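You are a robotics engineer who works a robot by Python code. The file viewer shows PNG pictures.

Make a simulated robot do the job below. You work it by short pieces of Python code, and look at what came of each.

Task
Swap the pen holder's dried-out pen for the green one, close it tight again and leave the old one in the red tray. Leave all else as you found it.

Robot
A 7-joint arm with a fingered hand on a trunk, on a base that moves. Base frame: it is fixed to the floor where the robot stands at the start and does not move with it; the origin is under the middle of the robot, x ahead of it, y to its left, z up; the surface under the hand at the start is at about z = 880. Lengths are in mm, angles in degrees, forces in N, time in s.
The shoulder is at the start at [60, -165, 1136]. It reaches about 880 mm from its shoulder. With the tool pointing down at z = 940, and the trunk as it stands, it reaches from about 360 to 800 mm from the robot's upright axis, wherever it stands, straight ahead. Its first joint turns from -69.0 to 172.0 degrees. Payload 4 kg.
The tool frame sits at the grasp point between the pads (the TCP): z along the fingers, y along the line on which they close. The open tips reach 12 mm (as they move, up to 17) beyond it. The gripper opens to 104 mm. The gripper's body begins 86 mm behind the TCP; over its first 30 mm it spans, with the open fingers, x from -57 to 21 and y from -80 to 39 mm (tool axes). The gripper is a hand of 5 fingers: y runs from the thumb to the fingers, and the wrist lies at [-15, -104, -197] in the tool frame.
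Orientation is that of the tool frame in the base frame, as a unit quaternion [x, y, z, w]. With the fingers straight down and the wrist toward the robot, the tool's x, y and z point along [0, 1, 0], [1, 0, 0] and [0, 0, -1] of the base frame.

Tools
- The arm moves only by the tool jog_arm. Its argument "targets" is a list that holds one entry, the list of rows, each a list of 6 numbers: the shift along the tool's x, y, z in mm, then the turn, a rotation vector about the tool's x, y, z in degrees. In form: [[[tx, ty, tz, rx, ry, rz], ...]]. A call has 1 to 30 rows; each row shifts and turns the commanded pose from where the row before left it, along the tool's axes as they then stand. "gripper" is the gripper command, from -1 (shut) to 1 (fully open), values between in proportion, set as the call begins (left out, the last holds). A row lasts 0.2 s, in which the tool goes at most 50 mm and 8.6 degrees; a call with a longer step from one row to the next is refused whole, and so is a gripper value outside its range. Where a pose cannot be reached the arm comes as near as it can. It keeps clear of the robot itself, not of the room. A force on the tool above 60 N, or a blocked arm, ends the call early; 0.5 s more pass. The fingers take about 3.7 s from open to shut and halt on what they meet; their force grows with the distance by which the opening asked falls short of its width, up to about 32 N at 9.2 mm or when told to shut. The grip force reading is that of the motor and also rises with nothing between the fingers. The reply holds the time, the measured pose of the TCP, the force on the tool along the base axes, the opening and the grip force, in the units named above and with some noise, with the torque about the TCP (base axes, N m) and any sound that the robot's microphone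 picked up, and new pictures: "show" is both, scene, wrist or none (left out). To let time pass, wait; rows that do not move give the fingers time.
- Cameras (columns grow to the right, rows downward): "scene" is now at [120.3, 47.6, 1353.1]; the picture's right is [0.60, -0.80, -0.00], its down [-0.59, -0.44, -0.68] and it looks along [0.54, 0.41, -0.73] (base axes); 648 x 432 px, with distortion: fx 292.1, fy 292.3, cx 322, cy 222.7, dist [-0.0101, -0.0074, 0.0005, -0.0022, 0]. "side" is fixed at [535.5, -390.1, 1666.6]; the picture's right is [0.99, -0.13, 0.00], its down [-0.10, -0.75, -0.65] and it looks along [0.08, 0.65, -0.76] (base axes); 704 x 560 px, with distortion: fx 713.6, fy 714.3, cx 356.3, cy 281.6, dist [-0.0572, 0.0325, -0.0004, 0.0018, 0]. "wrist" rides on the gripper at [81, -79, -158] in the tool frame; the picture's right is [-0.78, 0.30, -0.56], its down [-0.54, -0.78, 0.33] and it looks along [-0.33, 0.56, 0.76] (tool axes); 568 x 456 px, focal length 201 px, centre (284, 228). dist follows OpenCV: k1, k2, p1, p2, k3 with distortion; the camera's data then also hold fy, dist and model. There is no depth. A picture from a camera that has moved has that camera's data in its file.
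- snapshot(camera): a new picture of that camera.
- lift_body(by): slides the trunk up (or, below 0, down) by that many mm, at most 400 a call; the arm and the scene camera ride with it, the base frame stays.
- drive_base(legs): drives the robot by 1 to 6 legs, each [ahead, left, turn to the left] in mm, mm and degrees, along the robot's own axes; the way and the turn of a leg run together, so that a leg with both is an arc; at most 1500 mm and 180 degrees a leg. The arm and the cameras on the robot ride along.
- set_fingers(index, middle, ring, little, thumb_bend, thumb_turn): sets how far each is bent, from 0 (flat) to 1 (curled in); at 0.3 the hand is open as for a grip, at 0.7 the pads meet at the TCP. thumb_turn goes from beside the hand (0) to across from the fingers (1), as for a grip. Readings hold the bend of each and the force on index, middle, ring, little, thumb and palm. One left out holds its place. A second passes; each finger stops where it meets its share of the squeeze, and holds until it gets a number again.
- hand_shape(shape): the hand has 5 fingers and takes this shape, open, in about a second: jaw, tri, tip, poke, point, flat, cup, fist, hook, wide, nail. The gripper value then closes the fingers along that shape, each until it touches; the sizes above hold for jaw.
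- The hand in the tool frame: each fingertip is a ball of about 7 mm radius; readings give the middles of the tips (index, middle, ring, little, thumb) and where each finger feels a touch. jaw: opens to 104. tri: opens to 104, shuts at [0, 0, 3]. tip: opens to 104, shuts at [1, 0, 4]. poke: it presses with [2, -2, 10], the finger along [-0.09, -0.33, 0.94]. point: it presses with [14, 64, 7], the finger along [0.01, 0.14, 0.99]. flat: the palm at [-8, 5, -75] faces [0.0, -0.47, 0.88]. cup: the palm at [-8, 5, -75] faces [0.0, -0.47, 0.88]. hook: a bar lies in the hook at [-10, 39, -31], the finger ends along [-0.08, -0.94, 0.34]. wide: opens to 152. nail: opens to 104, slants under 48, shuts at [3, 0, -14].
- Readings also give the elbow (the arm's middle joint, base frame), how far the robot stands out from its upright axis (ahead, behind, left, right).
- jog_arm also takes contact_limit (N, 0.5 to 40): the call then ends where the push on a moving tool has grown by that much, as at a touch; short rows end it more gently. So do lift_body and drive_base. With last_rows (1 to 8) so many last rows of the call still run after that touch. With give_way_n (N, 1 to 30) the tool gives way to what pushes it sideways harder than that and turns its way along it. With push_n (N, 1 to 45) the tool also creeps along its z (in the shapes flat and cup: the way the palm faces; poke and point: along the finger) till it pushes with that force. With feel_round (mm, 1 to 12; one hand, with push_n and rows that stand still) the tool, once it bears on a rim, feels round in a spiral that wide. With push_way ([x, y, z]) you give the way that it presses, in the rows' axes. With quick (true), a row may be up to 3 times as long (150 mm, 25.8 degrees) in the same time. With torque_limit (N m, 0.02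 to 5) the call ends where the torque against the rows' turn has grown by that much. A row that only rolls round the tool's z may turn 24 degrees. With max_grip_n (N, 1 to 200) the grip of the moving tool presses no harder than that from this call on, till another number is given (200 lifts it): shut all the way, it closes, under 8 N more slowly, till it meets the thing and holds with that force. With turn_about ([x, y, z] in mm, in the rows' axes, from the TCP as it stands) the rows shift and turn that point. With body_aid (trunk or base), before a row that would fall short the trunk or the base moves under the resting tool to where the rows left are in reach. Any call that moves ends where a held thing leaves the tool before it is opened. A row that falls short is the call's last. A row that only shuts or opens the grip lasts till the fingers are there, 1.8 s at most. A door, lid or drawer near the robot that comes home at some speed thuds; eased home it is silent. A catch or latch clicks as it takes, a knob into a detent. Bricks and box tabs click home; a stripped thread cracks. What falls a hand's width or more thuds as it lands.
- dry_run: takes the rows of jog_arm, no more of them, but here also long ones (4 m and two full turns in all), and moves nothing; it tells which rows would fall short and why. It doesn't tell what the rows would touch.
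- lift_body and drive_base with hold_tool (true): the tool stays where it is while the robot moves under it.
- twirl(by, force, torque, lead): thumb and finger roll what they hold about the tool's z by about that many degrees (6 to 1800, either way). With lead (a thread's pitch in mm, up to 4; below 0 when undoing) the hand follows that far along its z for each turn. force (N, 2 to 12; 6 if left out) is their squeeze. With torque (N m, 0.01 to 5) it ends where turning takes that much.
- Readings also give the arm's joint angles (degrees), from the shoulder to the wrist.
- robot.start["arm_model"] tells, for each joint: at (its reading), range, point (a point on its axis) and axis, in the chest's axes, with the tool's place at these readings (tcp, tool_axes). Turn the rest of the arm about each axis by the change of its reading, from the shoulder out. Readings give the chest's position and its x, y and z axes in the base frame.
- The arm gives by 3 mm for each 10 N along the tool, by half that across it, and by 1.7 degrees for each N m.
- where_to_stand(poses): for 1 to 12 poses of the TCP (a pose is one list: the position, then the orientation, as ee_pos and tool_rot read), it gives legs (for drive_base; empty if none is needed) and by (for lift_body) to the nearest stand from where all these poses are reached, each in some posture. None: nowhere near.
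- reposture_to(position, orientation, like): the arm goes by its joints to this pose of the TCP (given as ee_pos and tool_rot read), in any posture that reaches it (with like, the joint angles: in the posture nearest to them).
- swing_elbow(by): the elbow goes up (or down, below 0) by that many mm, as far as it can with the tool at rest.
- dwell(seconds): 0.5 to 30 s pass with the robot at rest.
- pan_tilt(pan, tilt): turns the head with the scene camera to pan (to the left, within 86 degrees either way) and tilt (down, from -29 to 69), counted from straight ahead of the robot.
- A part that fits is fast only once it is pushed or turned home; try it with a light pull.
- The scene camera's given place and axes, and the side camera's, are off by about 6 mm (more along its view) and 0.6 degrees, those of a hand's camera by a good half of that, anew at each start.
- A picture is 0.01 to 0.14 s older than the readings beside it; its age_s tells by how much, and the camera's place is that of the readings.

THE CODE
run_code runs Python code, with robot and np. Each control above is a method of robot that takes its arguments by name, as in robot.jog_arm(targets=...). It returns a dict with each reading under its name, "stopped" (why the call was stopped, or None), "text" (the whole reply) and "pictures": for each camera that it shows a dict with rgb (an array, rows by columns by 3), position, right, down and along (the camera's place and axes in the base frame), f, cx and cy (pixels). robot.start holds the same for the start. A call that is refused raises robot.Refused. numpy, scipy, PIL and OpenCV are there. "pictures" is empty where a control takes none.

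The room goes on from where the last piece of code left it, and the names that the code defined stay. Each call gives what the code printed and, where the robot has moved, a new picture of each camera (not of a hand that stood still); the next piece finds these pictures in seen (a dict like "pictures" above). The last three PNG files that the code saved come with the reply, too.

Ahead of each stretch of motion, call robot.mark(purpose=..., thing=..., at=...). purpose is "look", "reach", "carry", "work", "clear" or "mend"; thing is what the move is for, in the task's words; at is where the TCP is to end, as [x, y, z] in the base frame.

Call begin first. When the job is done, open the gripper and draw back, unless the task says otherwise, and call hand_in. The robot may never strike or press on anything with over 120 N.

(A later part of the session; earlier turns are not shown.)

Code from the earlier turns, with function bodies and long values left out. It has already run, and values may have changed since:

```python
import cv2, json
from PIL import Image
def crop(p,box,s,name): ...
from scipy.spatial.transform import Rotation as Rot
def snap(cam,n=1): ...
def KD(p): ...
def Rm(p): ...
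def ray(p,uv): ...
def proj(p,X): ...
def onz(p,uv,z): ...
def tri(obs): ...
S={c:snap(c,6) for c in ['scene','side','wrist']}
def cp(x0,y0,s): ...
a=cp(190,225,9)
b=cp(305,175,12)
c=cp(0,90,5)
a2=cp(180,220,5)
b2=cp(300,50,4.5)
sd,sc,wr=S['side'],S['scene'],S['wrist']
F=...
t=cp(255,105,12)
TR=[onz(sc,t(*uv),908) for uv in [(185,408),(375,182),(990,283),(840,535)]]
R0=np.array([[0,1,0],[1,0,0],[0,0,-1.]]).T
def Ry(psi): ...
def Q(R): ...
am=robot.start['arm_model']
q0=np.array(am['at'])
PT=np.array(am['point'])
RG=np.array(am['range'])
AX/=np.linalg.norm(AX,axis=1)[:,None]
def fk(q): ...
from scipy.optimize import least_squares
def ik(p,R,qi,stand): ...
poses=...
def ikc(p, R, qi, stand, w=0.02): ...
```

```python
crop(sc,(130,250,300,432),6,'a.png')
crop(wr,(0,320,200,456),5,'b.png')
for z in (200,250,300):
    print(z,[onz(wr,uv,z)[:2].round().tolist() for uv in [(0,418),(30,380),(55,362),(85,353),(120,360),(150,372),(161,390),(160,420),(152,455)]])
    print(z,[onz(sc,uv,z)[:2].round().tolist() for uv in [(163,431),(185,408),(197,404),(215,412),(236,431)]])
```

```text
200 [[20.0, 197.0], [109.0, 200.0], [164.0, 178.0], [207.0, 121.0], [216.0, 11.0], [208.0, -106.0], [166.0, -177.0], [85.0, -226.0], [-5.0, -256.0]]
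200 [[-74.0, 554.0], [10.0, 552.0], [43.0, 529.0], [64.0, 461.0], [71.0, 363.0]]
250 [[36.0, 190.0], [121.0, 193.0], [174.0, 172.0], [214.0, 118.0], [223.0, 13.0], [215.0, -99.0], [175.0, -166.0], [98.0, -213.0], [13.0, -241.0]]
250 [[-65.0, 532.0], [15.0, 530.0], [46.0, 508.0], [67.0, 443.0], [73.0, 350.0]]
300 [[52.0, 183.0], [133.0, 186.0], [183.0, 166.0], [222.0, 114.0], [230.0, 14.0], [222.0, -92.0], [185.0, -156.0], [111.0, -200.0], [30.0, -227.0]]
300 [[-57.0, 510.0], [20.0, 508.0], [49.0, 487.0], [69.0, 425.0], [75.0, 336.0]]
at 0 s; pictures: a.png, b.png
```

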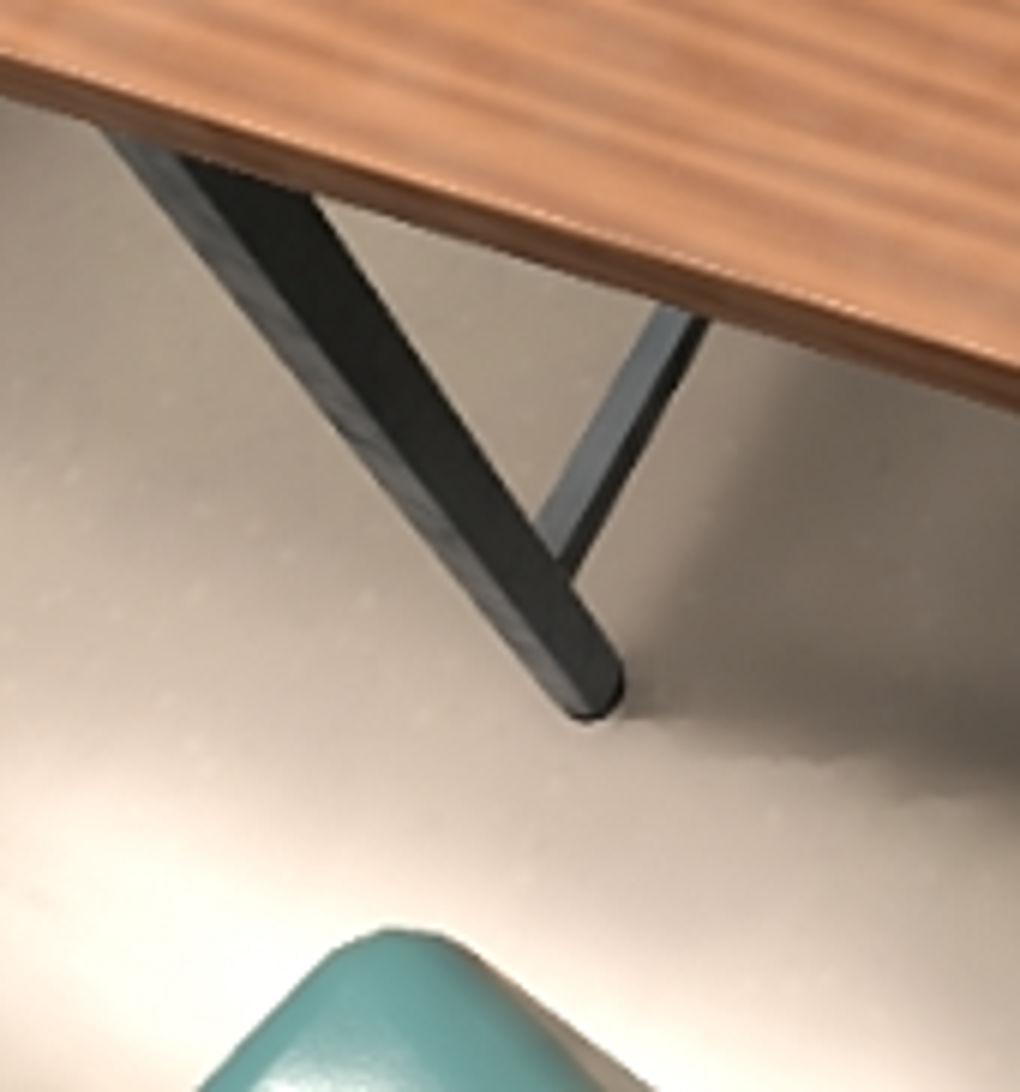

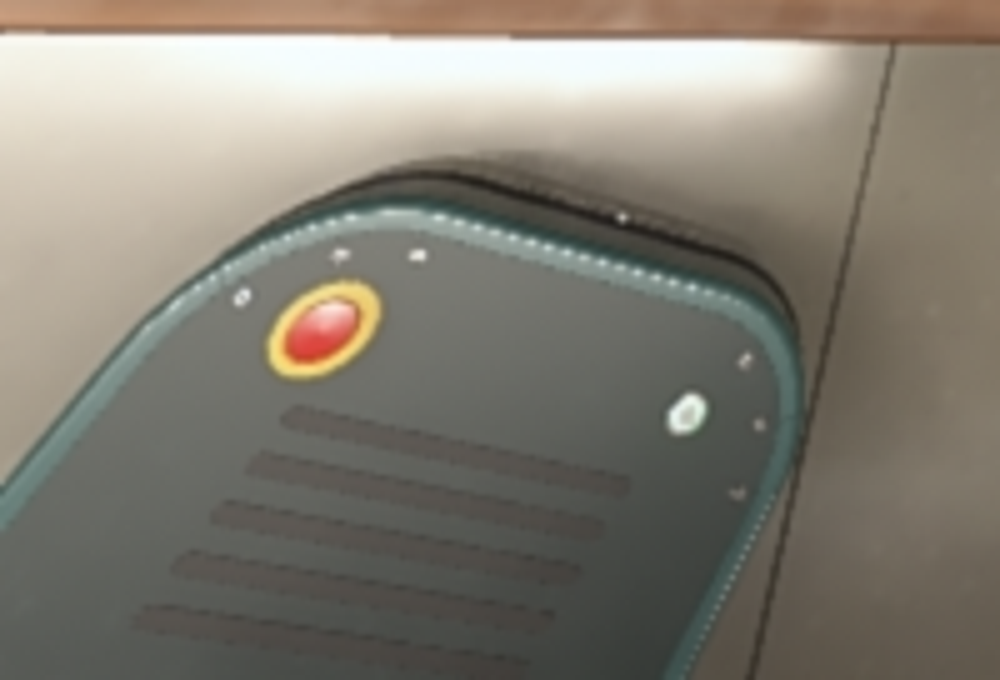

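```python
LOG=[('start',robot.start,S)]
def show(r,keys=('time','stopped','ee_pos','tool_rot','contact_force','torque','grip_width','grip_force','finger forces','fingertips','joint angles')):
    print({k:(np.array(r[k]).tolist() if k!='stopped' else r[k]) for k in keys if k in r})
robot.mark(purpose='reach',thing="pen holder's cap",at=[462,306,1111])
r=robot.drive_base(legs=[[33,299,5]])
print(r['text'])
robot.mark(purpose='look',thing="pen holder",at=list(map(float,r['ee_pos'])))
r=robot.pan_tilt(pan=-8,tilt=45)
print(r['text'])
```

```text
time: 2.2
ee_pos: [461.1, 299.7, 1111.5]
tool_rot: [0.676, 0.736, 0.001, -0.002]
contact_force: [0.9, 0.8, -0.6]
torque: [0.02, 0.01, 0.01]
grip_width: 103.8
grip_force: 0.0
shape: jaw
bend: [0.3, 0.3, 0.3, 0.3, 0.3, 0.97]
finger forces: [0.1, 0.0, 0.1, 0.0, 0.0, 0.0]
fingertips: [[5.7, 58.1, 3.7], [-11.2, 59.9, 4.3], [-28.2, 58.8, 0.2], [-43.0, 57.0, -19.3], [0.5, -58.8, 2.4]]
joint angles: [93.1, 32.0, -57.5, 124.3, 71.8, -115.4, 80.0]
elbow: [403.0, -0.6, 1165.0]
trunk travel left (down, up): [-631.0, 279.0]
robot x, y, heading: [24.6, 298.4, 5.0]
stands out: [516.0, 240.0, 240.0, 410.0]
chest position: [22.6, 295.0, 1135.6]
chest axes: [[0.9963, 0.0856, -0.0023], [-0.0856, 0.9963, 0.0032], [0.0026, -0.003, 1.0]]
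head pan, tilt: [36.8, 46.9]
time: 3.7
ee_pos: [461.5, 303.2, 1110.8]
tool_rot: [0.676, 0.736, 0.0, -0.001]
contact_force: [-0.3, 1.2, -0.7]
torque: [0.0, -0.03, 0.0]
grip_width: 103.8
grip_force: 0.1
shape: jaw
bend: [0.3, 0.3, 0.3, 0.3, 0.3, 0.97]
finger forces: [0.0, 0.1, 0.0, 0.1, 0.0, 0.1]
fingertips: [[5.7, 58.1, 3.7], [-11.2, 59.9, 4.3], [-28.2, 58.8, 0.2], [-43.0, 57.0, -19.3], [0.5, -58.8, 2.4]]
joint angles: [93.0, 31.9, -57.6, 124.2, 71.8, -115.4, 80.0]
elbow: [402.2, 1.5, 1163.6]
trunk travel left (down, up): [-631.0, 279.0]
robot x, y, heading: [22.1, 299.9, 4.8]
stands out: [516.0, 240.0, 240.0, 408.0]
chest position: [22.1, 297.0, 1136.1]
chest axes: [[0.9963, 0.086, -0.0025], [-0.086, 0.9963, 0.002], [0.0026, -0.0018, 1.0]]
head pan, tilt: [-8.0, 45.1]
at 4 s; pictures: scene, wrist, side
```

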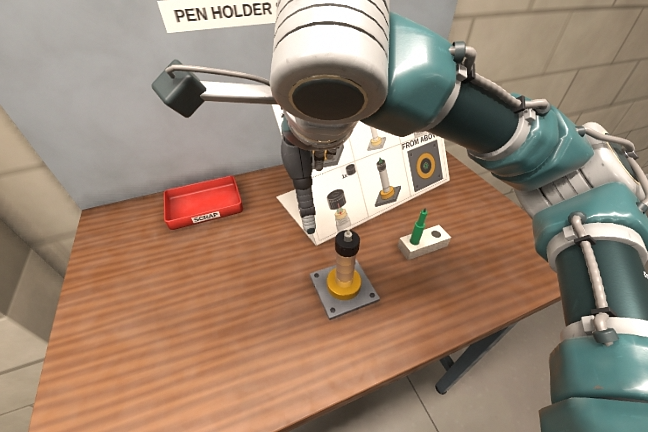

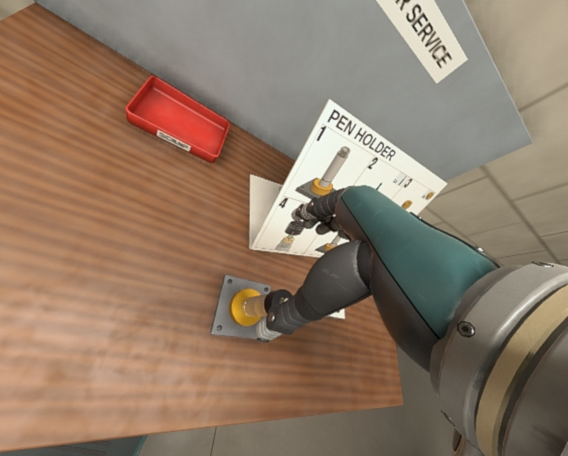

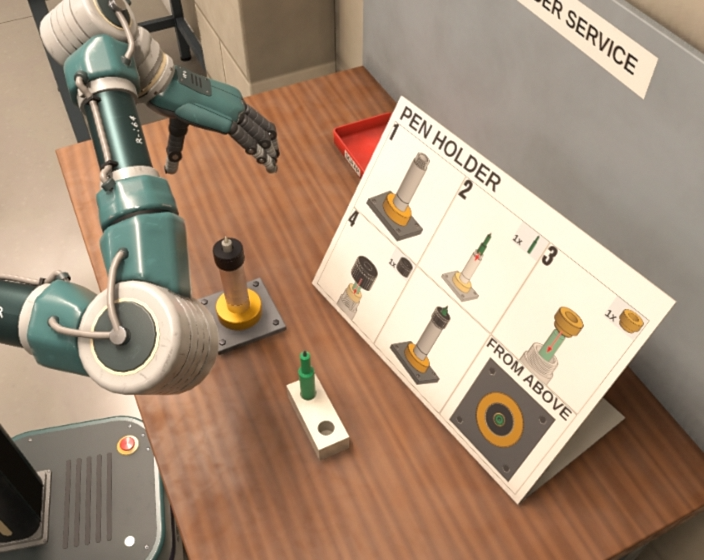

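```python
def snap(cam,n=1):
    ps=[robot.snapshot(camera=cam)['pictures'][cam] for i in range(n)]
    p=dict(ps[-1]); p['rgb']=np.mean([np.asarray(x['rgb']).astype(float) for x in ps],0).round().astype(np.uint8)
    for k in ('position','right','down','along'): p[k]=np.mean([x[k] for x in ps],0)
    p['pstd']=np.std([x['position'] for x in ps],0)
    return p
def snaps(n=5): return {c:snap(c,n) for c in ['scene','side','wrist']}
print(robot.snapshot(camera='wrist').keys())
S1=snaps(6); LOG.append(('stand',r,S1))
for k,v in S1.items(): print(k,v['position'],v['pstd'],v['along'])
crop(S1['scene'],(290,190,460,330),7,'a.png')
crop(S1['wrist'],(200,185,350,350),7,'b.png')
crop(S1['side'],(150,110,300,360),5,'c.png')
```

```text
dict_keys(['stopped', 'text', 'taken', 'pictures'])
scene [ 158.4  296.  1355.7] [0. 0. 0.] [ 0.7  -0.04 -0.71]
side [ 535.5 -390.1 1666.6] [0. 0. 0.] [ 0.08  0.65 -0.76]
wrist [ 377.   376.1 1269.4] [0. 0. 0.] [ 0.58 -0.28 -0.76]
at 4 s; pictures: a.png, b.png, c.png
```

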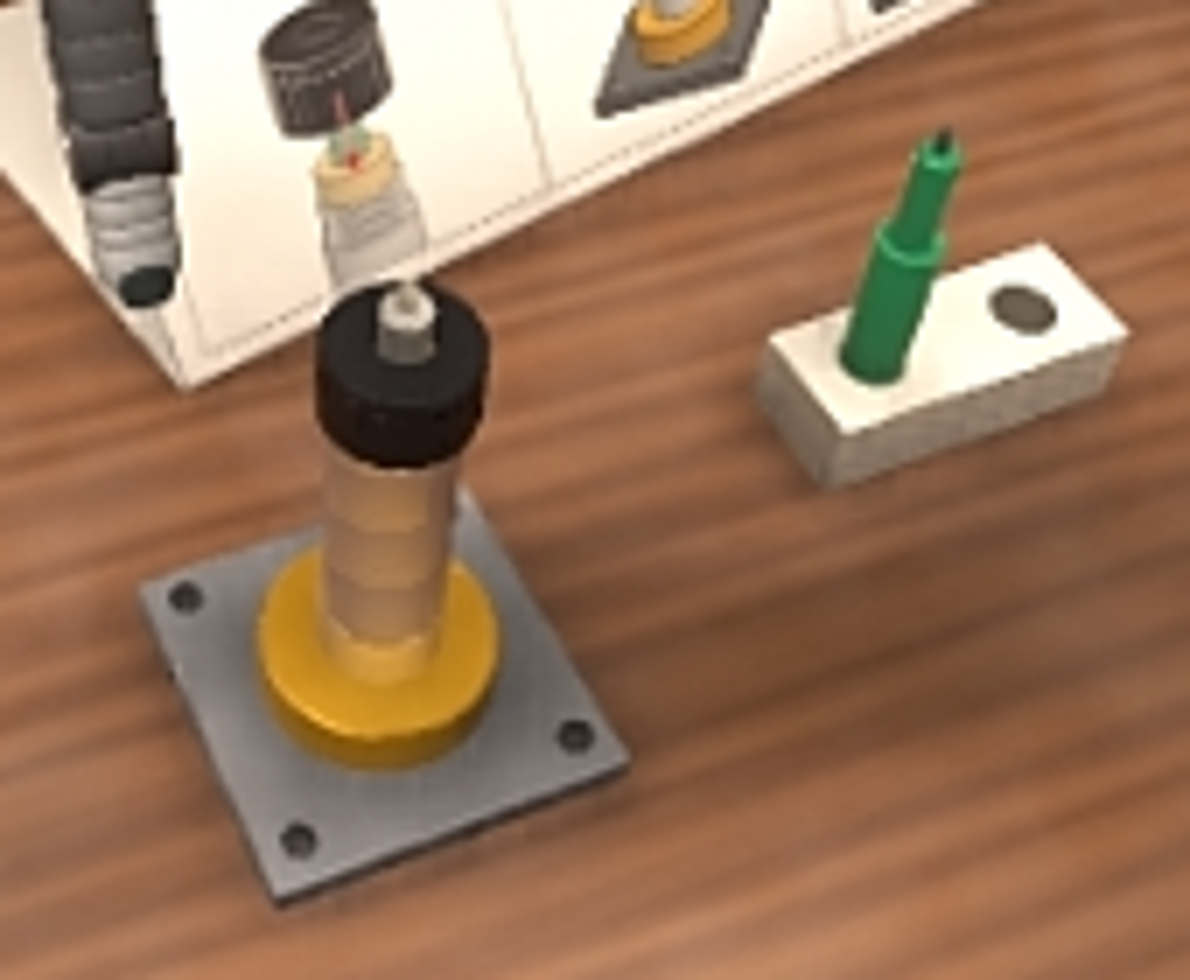

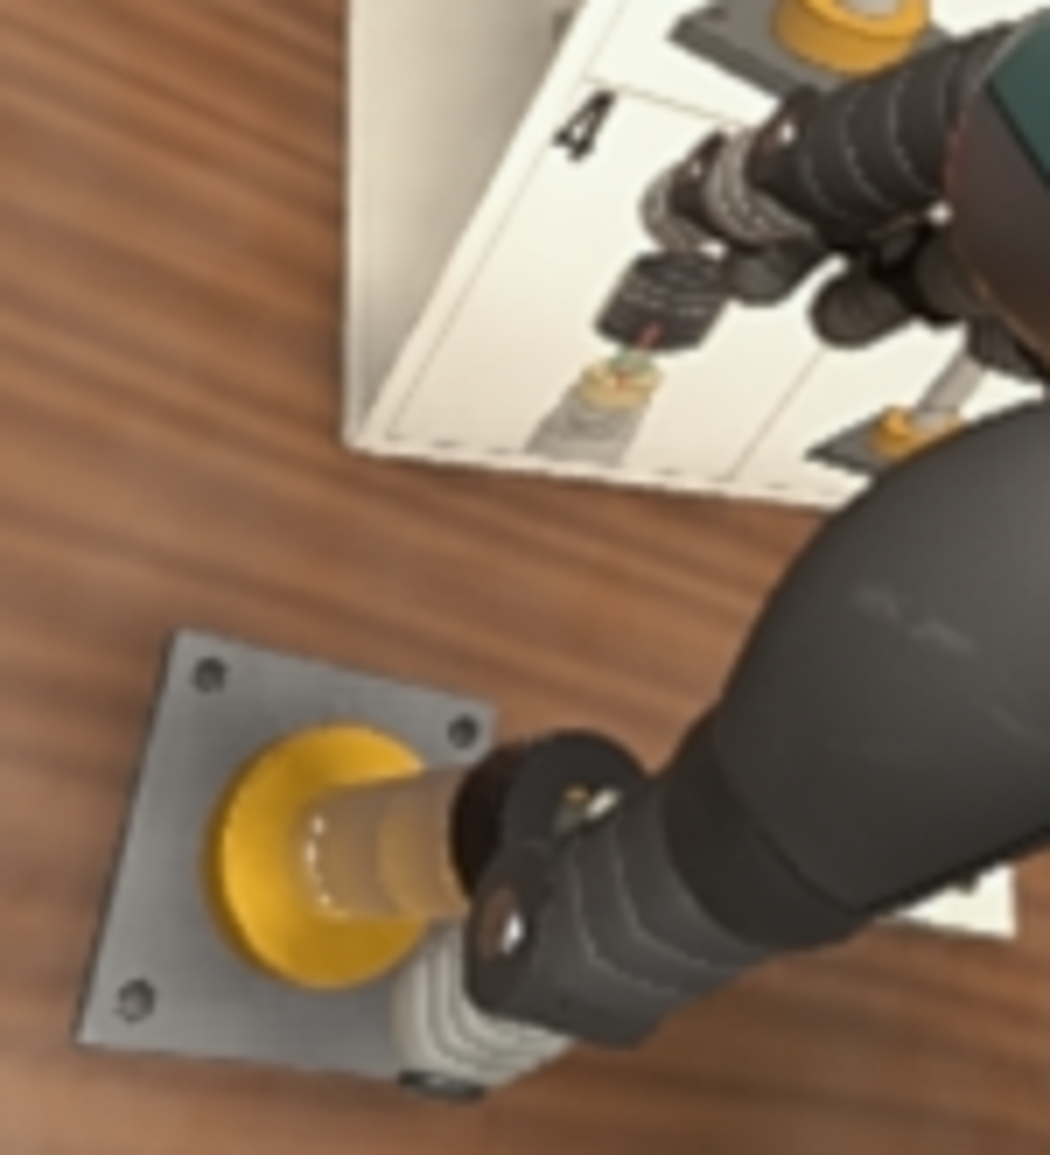

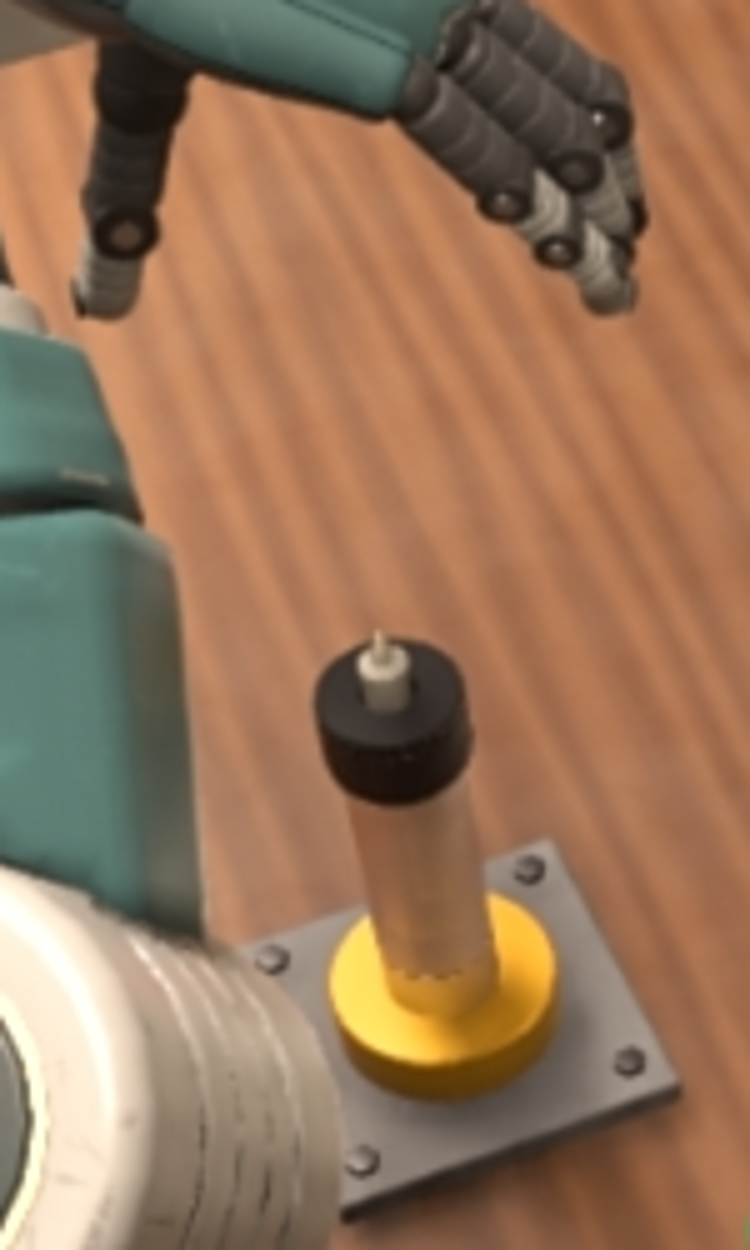

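```python
sd1,sc1,wr1=S1['side'],S1['scene'],S1['wrist']
for d_ in (S,S1):
    for k in d_: d_[k]['cam']=k
e=cp(290,190,7); g=cp(200,185,7); h=cp(150,110,5)
OB={k:list(v) for k,v in F.items() if k not in('pl_nr','card_bl','tray_nl')}
OB['oldneck']+=[(sc1,e(408,305))]
OB['captop']+=[(sc1,e(404,343))]
OB['bolt_fl']+=[(sc1,e(185,597)),(wr1,g(209,675))]
OB['bolt_nl']+=[(sc1,e(298,838)),(wr1,g(135,999))]
OB['bolt_fr']+=[(wr1,g(463,731))]
OB['bolt_nr']+=[(sc1,e(575,735)),(sd1,h(362,1160))]
OB['pl_nr']=[(sc,b(709,1092)),(wr,c(398,707)),(sc1,e(632,760))]
OB['pl_nl']=[(sc,b(127,944)),(sd,a(50,683)),(sc1,e(277,901)),(wr1,g(80,1041))]
OB['pl_fl']=[(sc,b(298,530)),(sd,a(630,468)),(sc1,e(138,586)),(wr1,g(176,629))]
OB['yel']+=[(sc1,e(379,634))]
OB['gtip']+=[(sc1,e(949,127))]
OB['gneck']+=[(sc1,e(939,154))]
OB['gsh']+=[(sc1,e(910,240))]
OB['hole']+=[(sc1,e(1023,309))]
OB['blk_nl']+=[(sc1,e(843,433))]
OB['blk_fr']+=[(sc1,e(1043,243))]
OB['blk_nr']+=[(sc1,e(1130,331)),(wr1,g(1016,937))]
OB['card_bl']=[(sd,a2(660,316)),(wr,c(385,204)),(sc1,e(188,391)),(wr1,g(347,446))]
def TP(r): return np.array(r['ee_pos'],float),Rot.from_quat(r['tool_rot']).as_matrix()
def tipw(r,i):
    p,R=TP(r); return p+R@np.array(r['fingertips'][i])
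KN=[(sc1,e(139,268),tipw(r,4),1.0),(sd1,h(107,292),tipw(r,4),1.0),(wr1,g(445,1045),tipw(r,4),1.5),(sd1,h(607,286),tipw(r,2),1.5),(sd,(132,403),tipw(robot.start,4),2),(sc,(543,273),tipw(robot.start,4),2)]
CAL={k:np.zeros(6) for k in ('scene','side','wrist')}
def cal(p,C=None):
    x=(C or CAL)[p['cam']];R=Rm(p);q=dict(p)
    q['position']=np.array(p['position'])+R@x[:3];R=R@Rot.from_rotvec(np.radians(x[3:])).as_matrix()
    q['right'],q['down'],q['along']=R.T;return q
def bundle():
    global CAL,PTS
    names=list(OB);X0=np.array([tri(OB[k])[0] for k in names])
    def un(x): return {k:x[6*i:6*i+6] for i,k in enumerate(('scene','side','wrist'))},dict(zip(names,x[18:].reshape(-1,3)))
    def f(x,v=False):
        C,X=un(x);o=[];cache={}
        def cc(p):
            if id(p) not in cache: cache[id(p)]=cal(p,C)
            return cache[id(p)]
        for k in names:
            s=1.2 if k.startswith(('card','table')) else 0.4
            for p,uv in OB[k]:
                d=proj(cc(p),X[k])[0]-uv;o+=list(d/s)
                if v and np.abs(d).max()>0.8: print(k,p['cam'],d)
        for p,uv,W,s in KN:
            d=proj(cc(p),W)[0]-uv;o+=list(d/s)
            if v: print('kn',p['cam'],d)
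        for k,w in (('scene',1),('side',1),('wrist',.55)): o+=list(C[k]/(w*np.array([4,4,6,.4,.4,.4])))
        bz=[X[k][2] for k in names if k.startswith('bolt')];o+=list((bz-np.mean(bz))/0.3)
        o+=list((X['captop']-X['yel'])[:2]/0.5)
        o+=[(X['table_nl'][2]-X['table_fl'][2])/3,(X['table_nl'][2]-X['blk_nr_b'][2])/3]
        for k,W,s in FIX: o+=list((X[k]-W)/s)
        return np.array(o)
    s=least_squares(f,np.r_[np.concatenate([CAL[k] for k in ('scene','side','wrist')]),X0.ravel()],loss='soft_l1',f_scale=1.5,x_scale='jac',max_nfev=40)
    f(s.x,True);CAL,PTS=un(s.x)
    print(CAL)
    for k in PTS: print(k,PTS[k])
FIX=[]
bundle()
```

```text
yel wrist [ 1.06 -0.36]
blk_nl scene [ 2.16 -0.08]
card_tr scene [-0.18  0.81]
card_tr wrist [ 0.53 -0.83]
table_nl scene [ 0.35 -0.96]
kn scene [-0.92 -1.5 ]
kn side [ 0.75 -0.12]
kn wrist [ 0.  -4.7]
kn side [-0.23  1.45]
kn side [1.58 2.06]
kn scene [-0.07  0.72]
{'scene': array([ 0.08, -3.41, -0.34,  0.09,  0.03,  0.27]), 'side': array([ 3.21, -0.74, -3.25,  0.24,  0.13, -0.1 ]), 'wrist': array([-5.64,  0.6 ,  1.7 , -0.08, -0.1 , -0.12])}
oldtip [ 458.53  241.16 1042.95]
oldneck [ 458.44  240.44 1032.01]
captop [ 458.24  240.76 1020.54]
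bolt_fl [482.32 290.07 893.02]
bolt_nl [408.92 265.32 893.03]
bolt_fr [507.19 216.27 892.99]
bolt_nr [433.89 191.46 893.02]
pl_fr [520.34 209.5  890.51]
yel [457.64 240.88 907.66]
gtip [ 542.24   87.02 1000.45]
gneck [541.87  87.21 990.84]
gsh [541.61  87.23 957.84]
hole [558.87  36.09 909.  ]
blk_nl [515.5  102.67 908.06]
blk_fr [584.9   20.74 910.01]
blk_nr [547.23   7.25 909.89]
blk_nr_b [547.41   7.99 884.23]
card_br [768.86 -77.72 885.64]
card_tl [ 693.38  360.67 1144.85]
card_tr [ 899.13   -3.82 1144.09]
table_nl [141.93 652.82 883.28]
table_fl [708.17 844.11 883.76]
pl_nr [427.84 177.88 889.51]
pl_nl [395.78 271.42 889.2 ]
pl_fl [488.29 303.31 891.12]
card_bl [562.54 286.84 885.26]
at 4 s; pictures: none, as the robot has not moved
```

```python
from scipy.interpolate import PchipInterpolator
from scipy.spatial.transform import Slerp
def psi_of(R): return np.degrees(np.arctan2(R[1,1],R[0,1]))
CMD=list(TP(r))
def G(w): return float(np.clip(w/52-1,-1,1))
def rows_for(poses,start=None):
    p,R=start or CMD;rows=[]
    for p1,R1 in poses:
        rows.append([float(v) for v in np.r_[R.T@(np.array(p1)-p),np.degrees(Rot.from_matrix(R.T@R1).as_rotvec())]]);p,R=np.array(p1,float),R1
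    return rows
def path(pts,R1=None,step=35,rstep=8,rad=25,ease=True,rwin=(0,1),start=None):
    """poses along a polyline with rounded corners; the turn is spread over rwin of the way"""
    p0,Ra=start or CMD;R1=Ra if R1 is None else R1
    W=[np.array(p0,float)]+[np.array(p,float) for p in pts];D=[W[0]]
    for i in range(1,len(W)-1):
        u,v=W[i-1]-W[i],W[i+1]-W[i];lu,lv=np.linalg.norm(u),np.linalg.norm(v)
        A=W[i]+u/lu*min(rad,lu*.5);B=W[i]+v/lv*min(rad,lv*.5)
        D+=[(1-t)**2*A+2*t*(1-t)*W[i]+t*t*B for t in np.linspace(0,1,12)]
    D=np.array(D+[W[-1]]);s=np.r_[0,np.cumsum(np.linalg.norm(np.diff(D,axis=0),axis=1)+1e-9)];L=s[-1]
    rv=Rot.from_matrix(Ra.T@R1).as_rotvec();ang=np.degrees(np.linalg.norm(rv))
    for n in range(1,200):
        t=np.linspace(0,1,n+1);u=t-0.6*np.sin(2*np.pi*t)/(2*np.pi) if ease else t
        w=np.clip((u-rwin[0])/(rwin[1]-rwin[0]),0,1)
        if np.diff(u).max()*L<=step+1e-6 and np.diff(w).max()*ang<=rstep+1e-6: break
    return [(np.array([np.interp(ui*L,s,D[:,k]) for k in range(3)]),Ra@Rot.from_rotvec(rv*wi).as_matrix()) for ui,wi in zip(u[1:],w[1:])]
HIST=[]
def brief(r):
    p,R=TP(r)
    print('t',r['time'],'stop',r['stopped'],'| p',p,'d',p-CMD[0],'psi %.1f/%.1f'%(psi_of(R),psi_of(CMD[1])),'tilt',np.degrees(R[:2,2]),'F',np.array(r['contact_force']),'T',np.array(r['torque']),'w',r['grip_width'],r['grip_force'],'ff',np.array(r['finger forces']))
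    known=('time','ee_pos','tool_rot','contact_force','torque','grip_width','grip_force','shape','bend','finger forces','fingertips','joint angles','elbow','trunk travel','robot x','stands out','chest','head pan')
    for l in r['text'].split('\n'):
        if not l.startswith(known): print('   >',l)
def run(poses,**kw):
    global CMD,r
    rows=rows_for(poses)
    for row in rows:
        for i in range(6):
            if abs(row[i])<1e-6: row[i]=0.0
    r=robot.jog_arm(targets=[rows],**kw);HIST.append(r)
    CMD=[np.array(poses[-1][0],float),poses[-1][1]]
    if r['stopped']: CMD=list(TP(r))
    brief(r);return r
def still(n=1): return [(CMD[0].copy(),CMD[1].copy())]*n
def dry(poses): print(robot.dry_run(targets=[rows_for(poses)])['text'])
def mark(pu,th,at): robot.mark(purpose=pu,thing=th,at=[float(v) for v in at])
H=np.array([458.,240.7])
ps=path([[*H,1075],[*H,1016]],Ry(15),step=25,rwin=(0,.7))
dry(ps+[(ps[-1][0],Ry(x)) for x in (0,-15,-30,0,30,60,90,105,120,135,150,165,180)])
print(len(ps))
```

```text
every row is in reach
fingertips at the last pose, as now bent (base frame): [[399.0, 235.0, 1014.0], [398.0, 252.0, 1013.0], [398.0, 269.0, 1017.0], [400.0, 284.0, 1036.0], [516.0, 241.0, 1015.0]]
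8
at 4 s; pictures: scene, wrist, side
```

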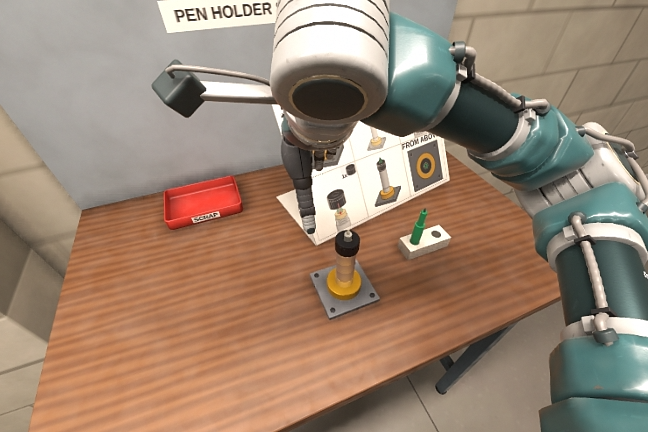

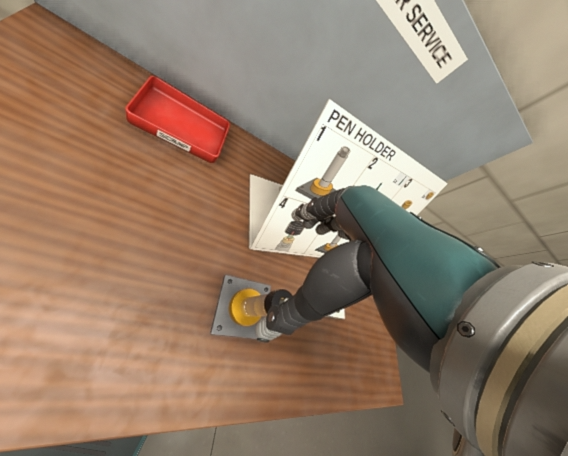

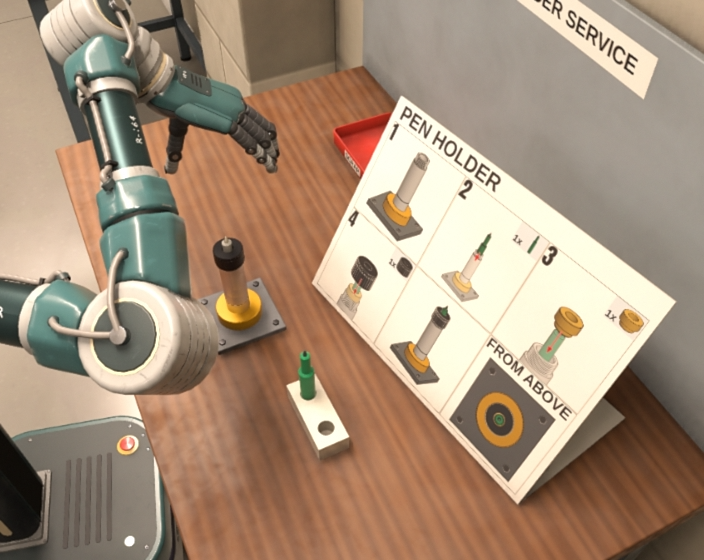

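```python
mark('reach',"pen holder's cap",[*H,1024])
r=robot.hand_shape(shape='tri'); print(r['fingertips'],r['ee_pos'])
CMD=list(TP(r))
run(path([[*H,1078],[*H,1024]],Ry(15),step=25,rwin=(0,.7)),gripper=G(64))
print(r['text'])
S2=snaps(5)
for k in S2:S2[k]['cam']=k
LOG.append(('cap',r,S2))
def view(Sx,W,r=None,half=(55,40,70),circ=(),name='v.png',pts=()):
    ims=[]
    for cam,hf in zip(('scene','wrist','side'),half):
        p=cal(Sx[cam]);u,v=proj(p,W)[0].round().astype(int);s=600/(2*hf)
        im=np.array(Image.fromarray(p['rgb']).crop((u-hf,v-hf,u+hf,v+hf)).resize((600,600),Image.BICUBIC))
        T=lambda X:((proj(p,X)-[u-hf,v-hf])*s)
        if r is not None:
            for i in (0,1,4):
                X=tipw(r,i);c_=T(X)[0];rad=7*p['f']/((X-p['position'])@p['along'])*s
                cv2.circle(im,tuple(int(x) for x in c_.round()),int(rad),(0,255,255),1,cv2.LINE_AA)
        for (c_,rad) in circ:
            t=np.linspace(0,2*np.pi,40);X=np.array(c_)+rad*np.c_[np.cos(t),np.sin(t),0*t]
            for q in T(X): cv2.circle(im,tuple(int(x) for x in q.round()),1,(255,0,255),-1)
        for X in pts: cv2.drawMarker(im,tuple(int(x) for x in T(X)[0].round()),(0,0,255),cv2.MARKER_CROSS,9,1)
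        print(cam,'cp(%d,%d,%.4f)'%(u-hf,v-hf,s));ims.append(im)
    Image.fromarray(np.hstack(ims)).save(name)
view(S2,[*H,1015],r,circ=[([*H,1020.5],18.6),([*H,1032],6)])
```

```text
[[9.1, 58.3, 1.9], [-9.4, 59.6, 4.3], [-24.8, -7.1, -52.7], [-36.4, -9.1, -57.1], [0.5, -58.8, 2.4]] [461.4, 303.0, 1110.8]
t 7.2 stop None | p [ 455.3  240.3 1024.9] d [-2.7 -0.4  0.9] psi 15.0/15.0 tilt [0.16 0.02] F [ 0.   0.2 -0.5] T [-0.02  0.   -0.03] w 63.6 0.0 ff [0.1 0.1 0.  0.1 0.1 0.1]
   > joints allow a turn about the tool's z of: [130.0, -230.0]
time: 7.2
ee_pos: [455.3, 240.3, 1024.9]
tool_rot: [0.609, 0.794, 0.001, 0.001]
contact_force: [0.0, 0.2, -0.5]
torque: [-0.02, 0.0, -0.03]
grip_width: 63.6
grip_force: 0.0
shape: tri
bend: [0.45, 0.45, 0.95, 0.96, 0.46, 0.99]
finger forces: [0.1, 0.1, 0.0, 0.1, 0.1, 0.1]
fingertips: [[8.6, 38.5, 4.7], [-9.4, 39.0, 3.7], [-25.5, -6.1, -54.2], [-36.3, -7.8, -61.7], [0.0, -40.0, 3.4]]
joint angles: [87.6, 54.2, -67.7, 136.3, 68.5, -92.4, 68.0]
elbow: [329.6, -107.7, 1140.3]
joints allow a turn about the tool's z of: [130.0, -230.0]
trunk travel left (down, up): [-631.0, 279.0]
robot x, y, heading: [22.1, 299.9, 4.8]
stands out: [502.0, 240.0, 240.0, 505.0]
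chest position: [22.1, 294.9, 1137.6]
chest axes: [[0.9963, 0.086, -0.0021], [-0.086, 0.9963, 0.0027], [0.0023, -0.0025, 1.0]]
head pan, tilt: [-8.0, 45.1]
scene cp(292,187,5.4545)
wrist cp(242,226,7.5000)
side cp(158,182,4.2857)
at 7 s; pictures: scene, wrist, side, v.png
```

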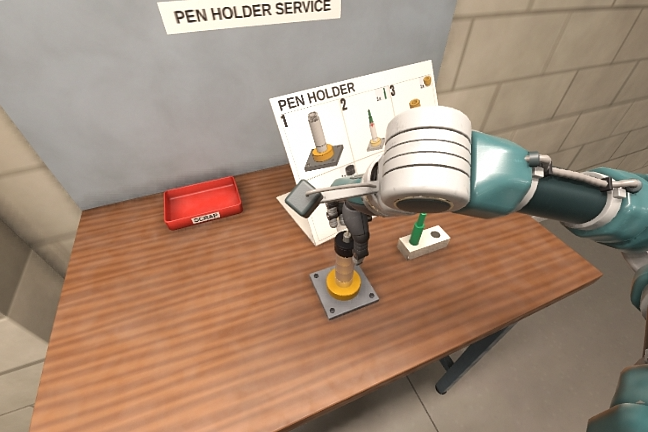

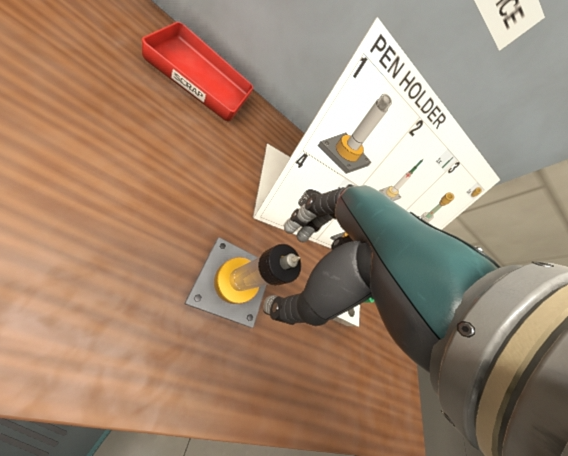

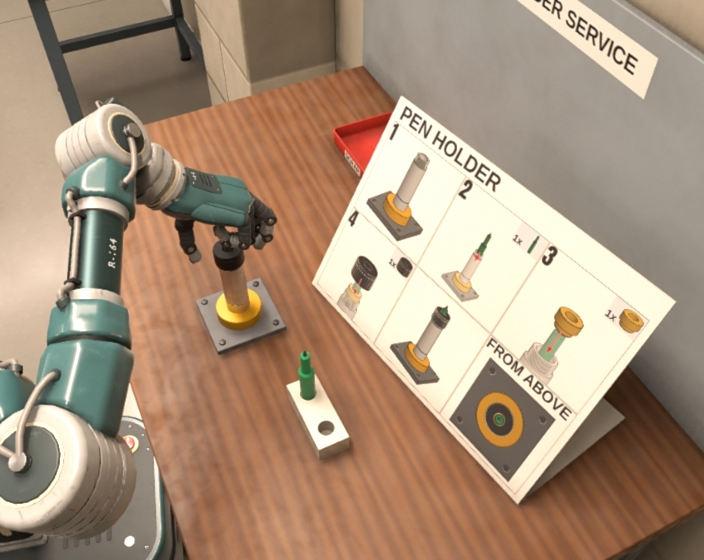

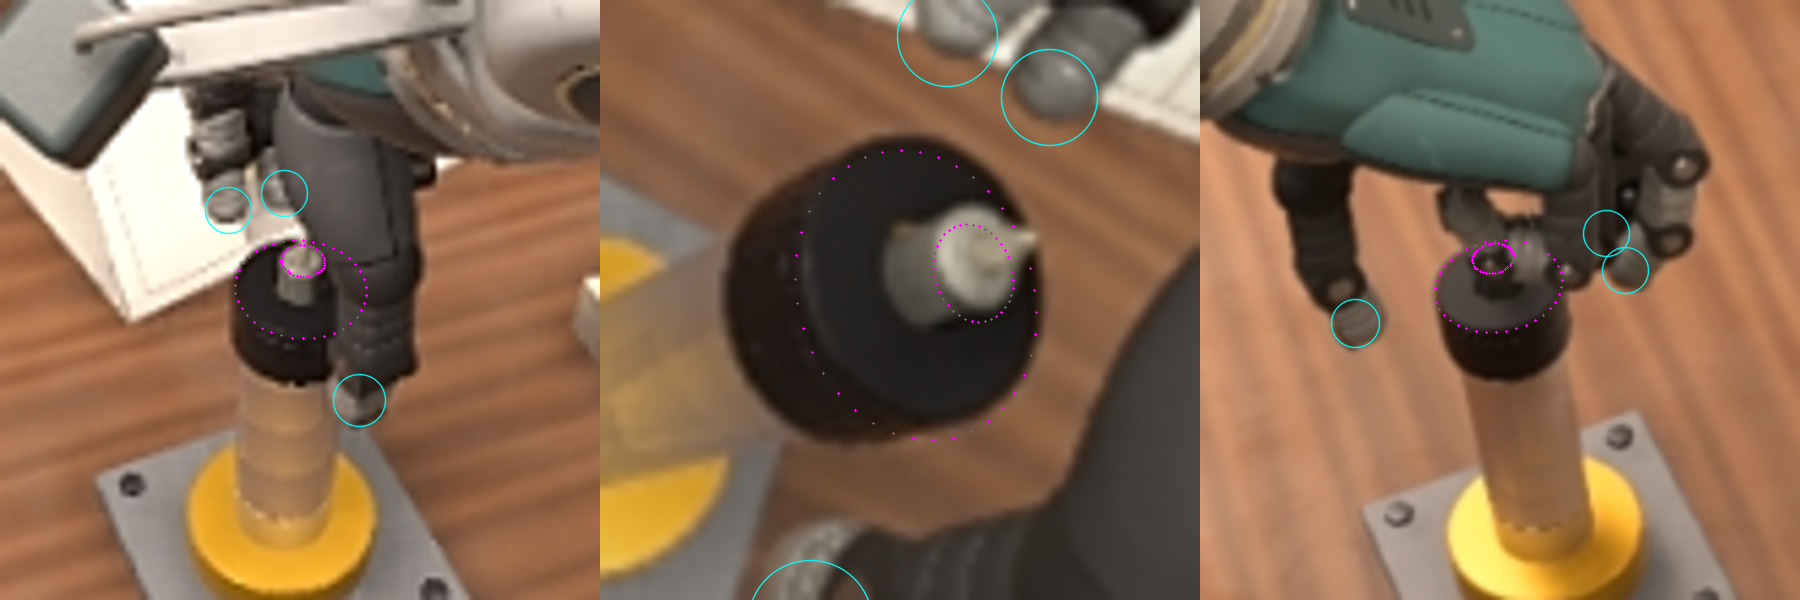

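```python
crop(S2['wrist'],(180,205,330,335),9,'a.png')
crop(S2['side'],(175,205,295,355),8,'b.png')
crop(S2['scene'],(305,200,385,320),10,'c.png')
for nm,rr,SS in LOG:
    p,R=TP(rr);w=SS['wrist'];print(nm,R.T@(w['position']-p),Rot.from_matrix(R.T@Rm(w)).as_rotvec(degrees=True),SS['scene']['position'],SS['scene']['along']*100)
```

```text
start [  81.33  -77.81 -157.08] [-38.69  38.61 143.6 ] [ 120.3   47.6 1353.1] [ 54.49  41.08 -73.1 ]
stand [  80.04  -78.23 -158.38] [-38.53  38.52 143.65] [ 158.4  296.  1355.7] [ 70.31  -3.62 -71.01]
cap [  79.75  -75.88 -158.94] [-38.41  38.45 143.56] [ 158.   295.  1357.4] [ 70.34  -3.58 -70.99]
at 7 s; pictures: a.png, b.png, c.png
```

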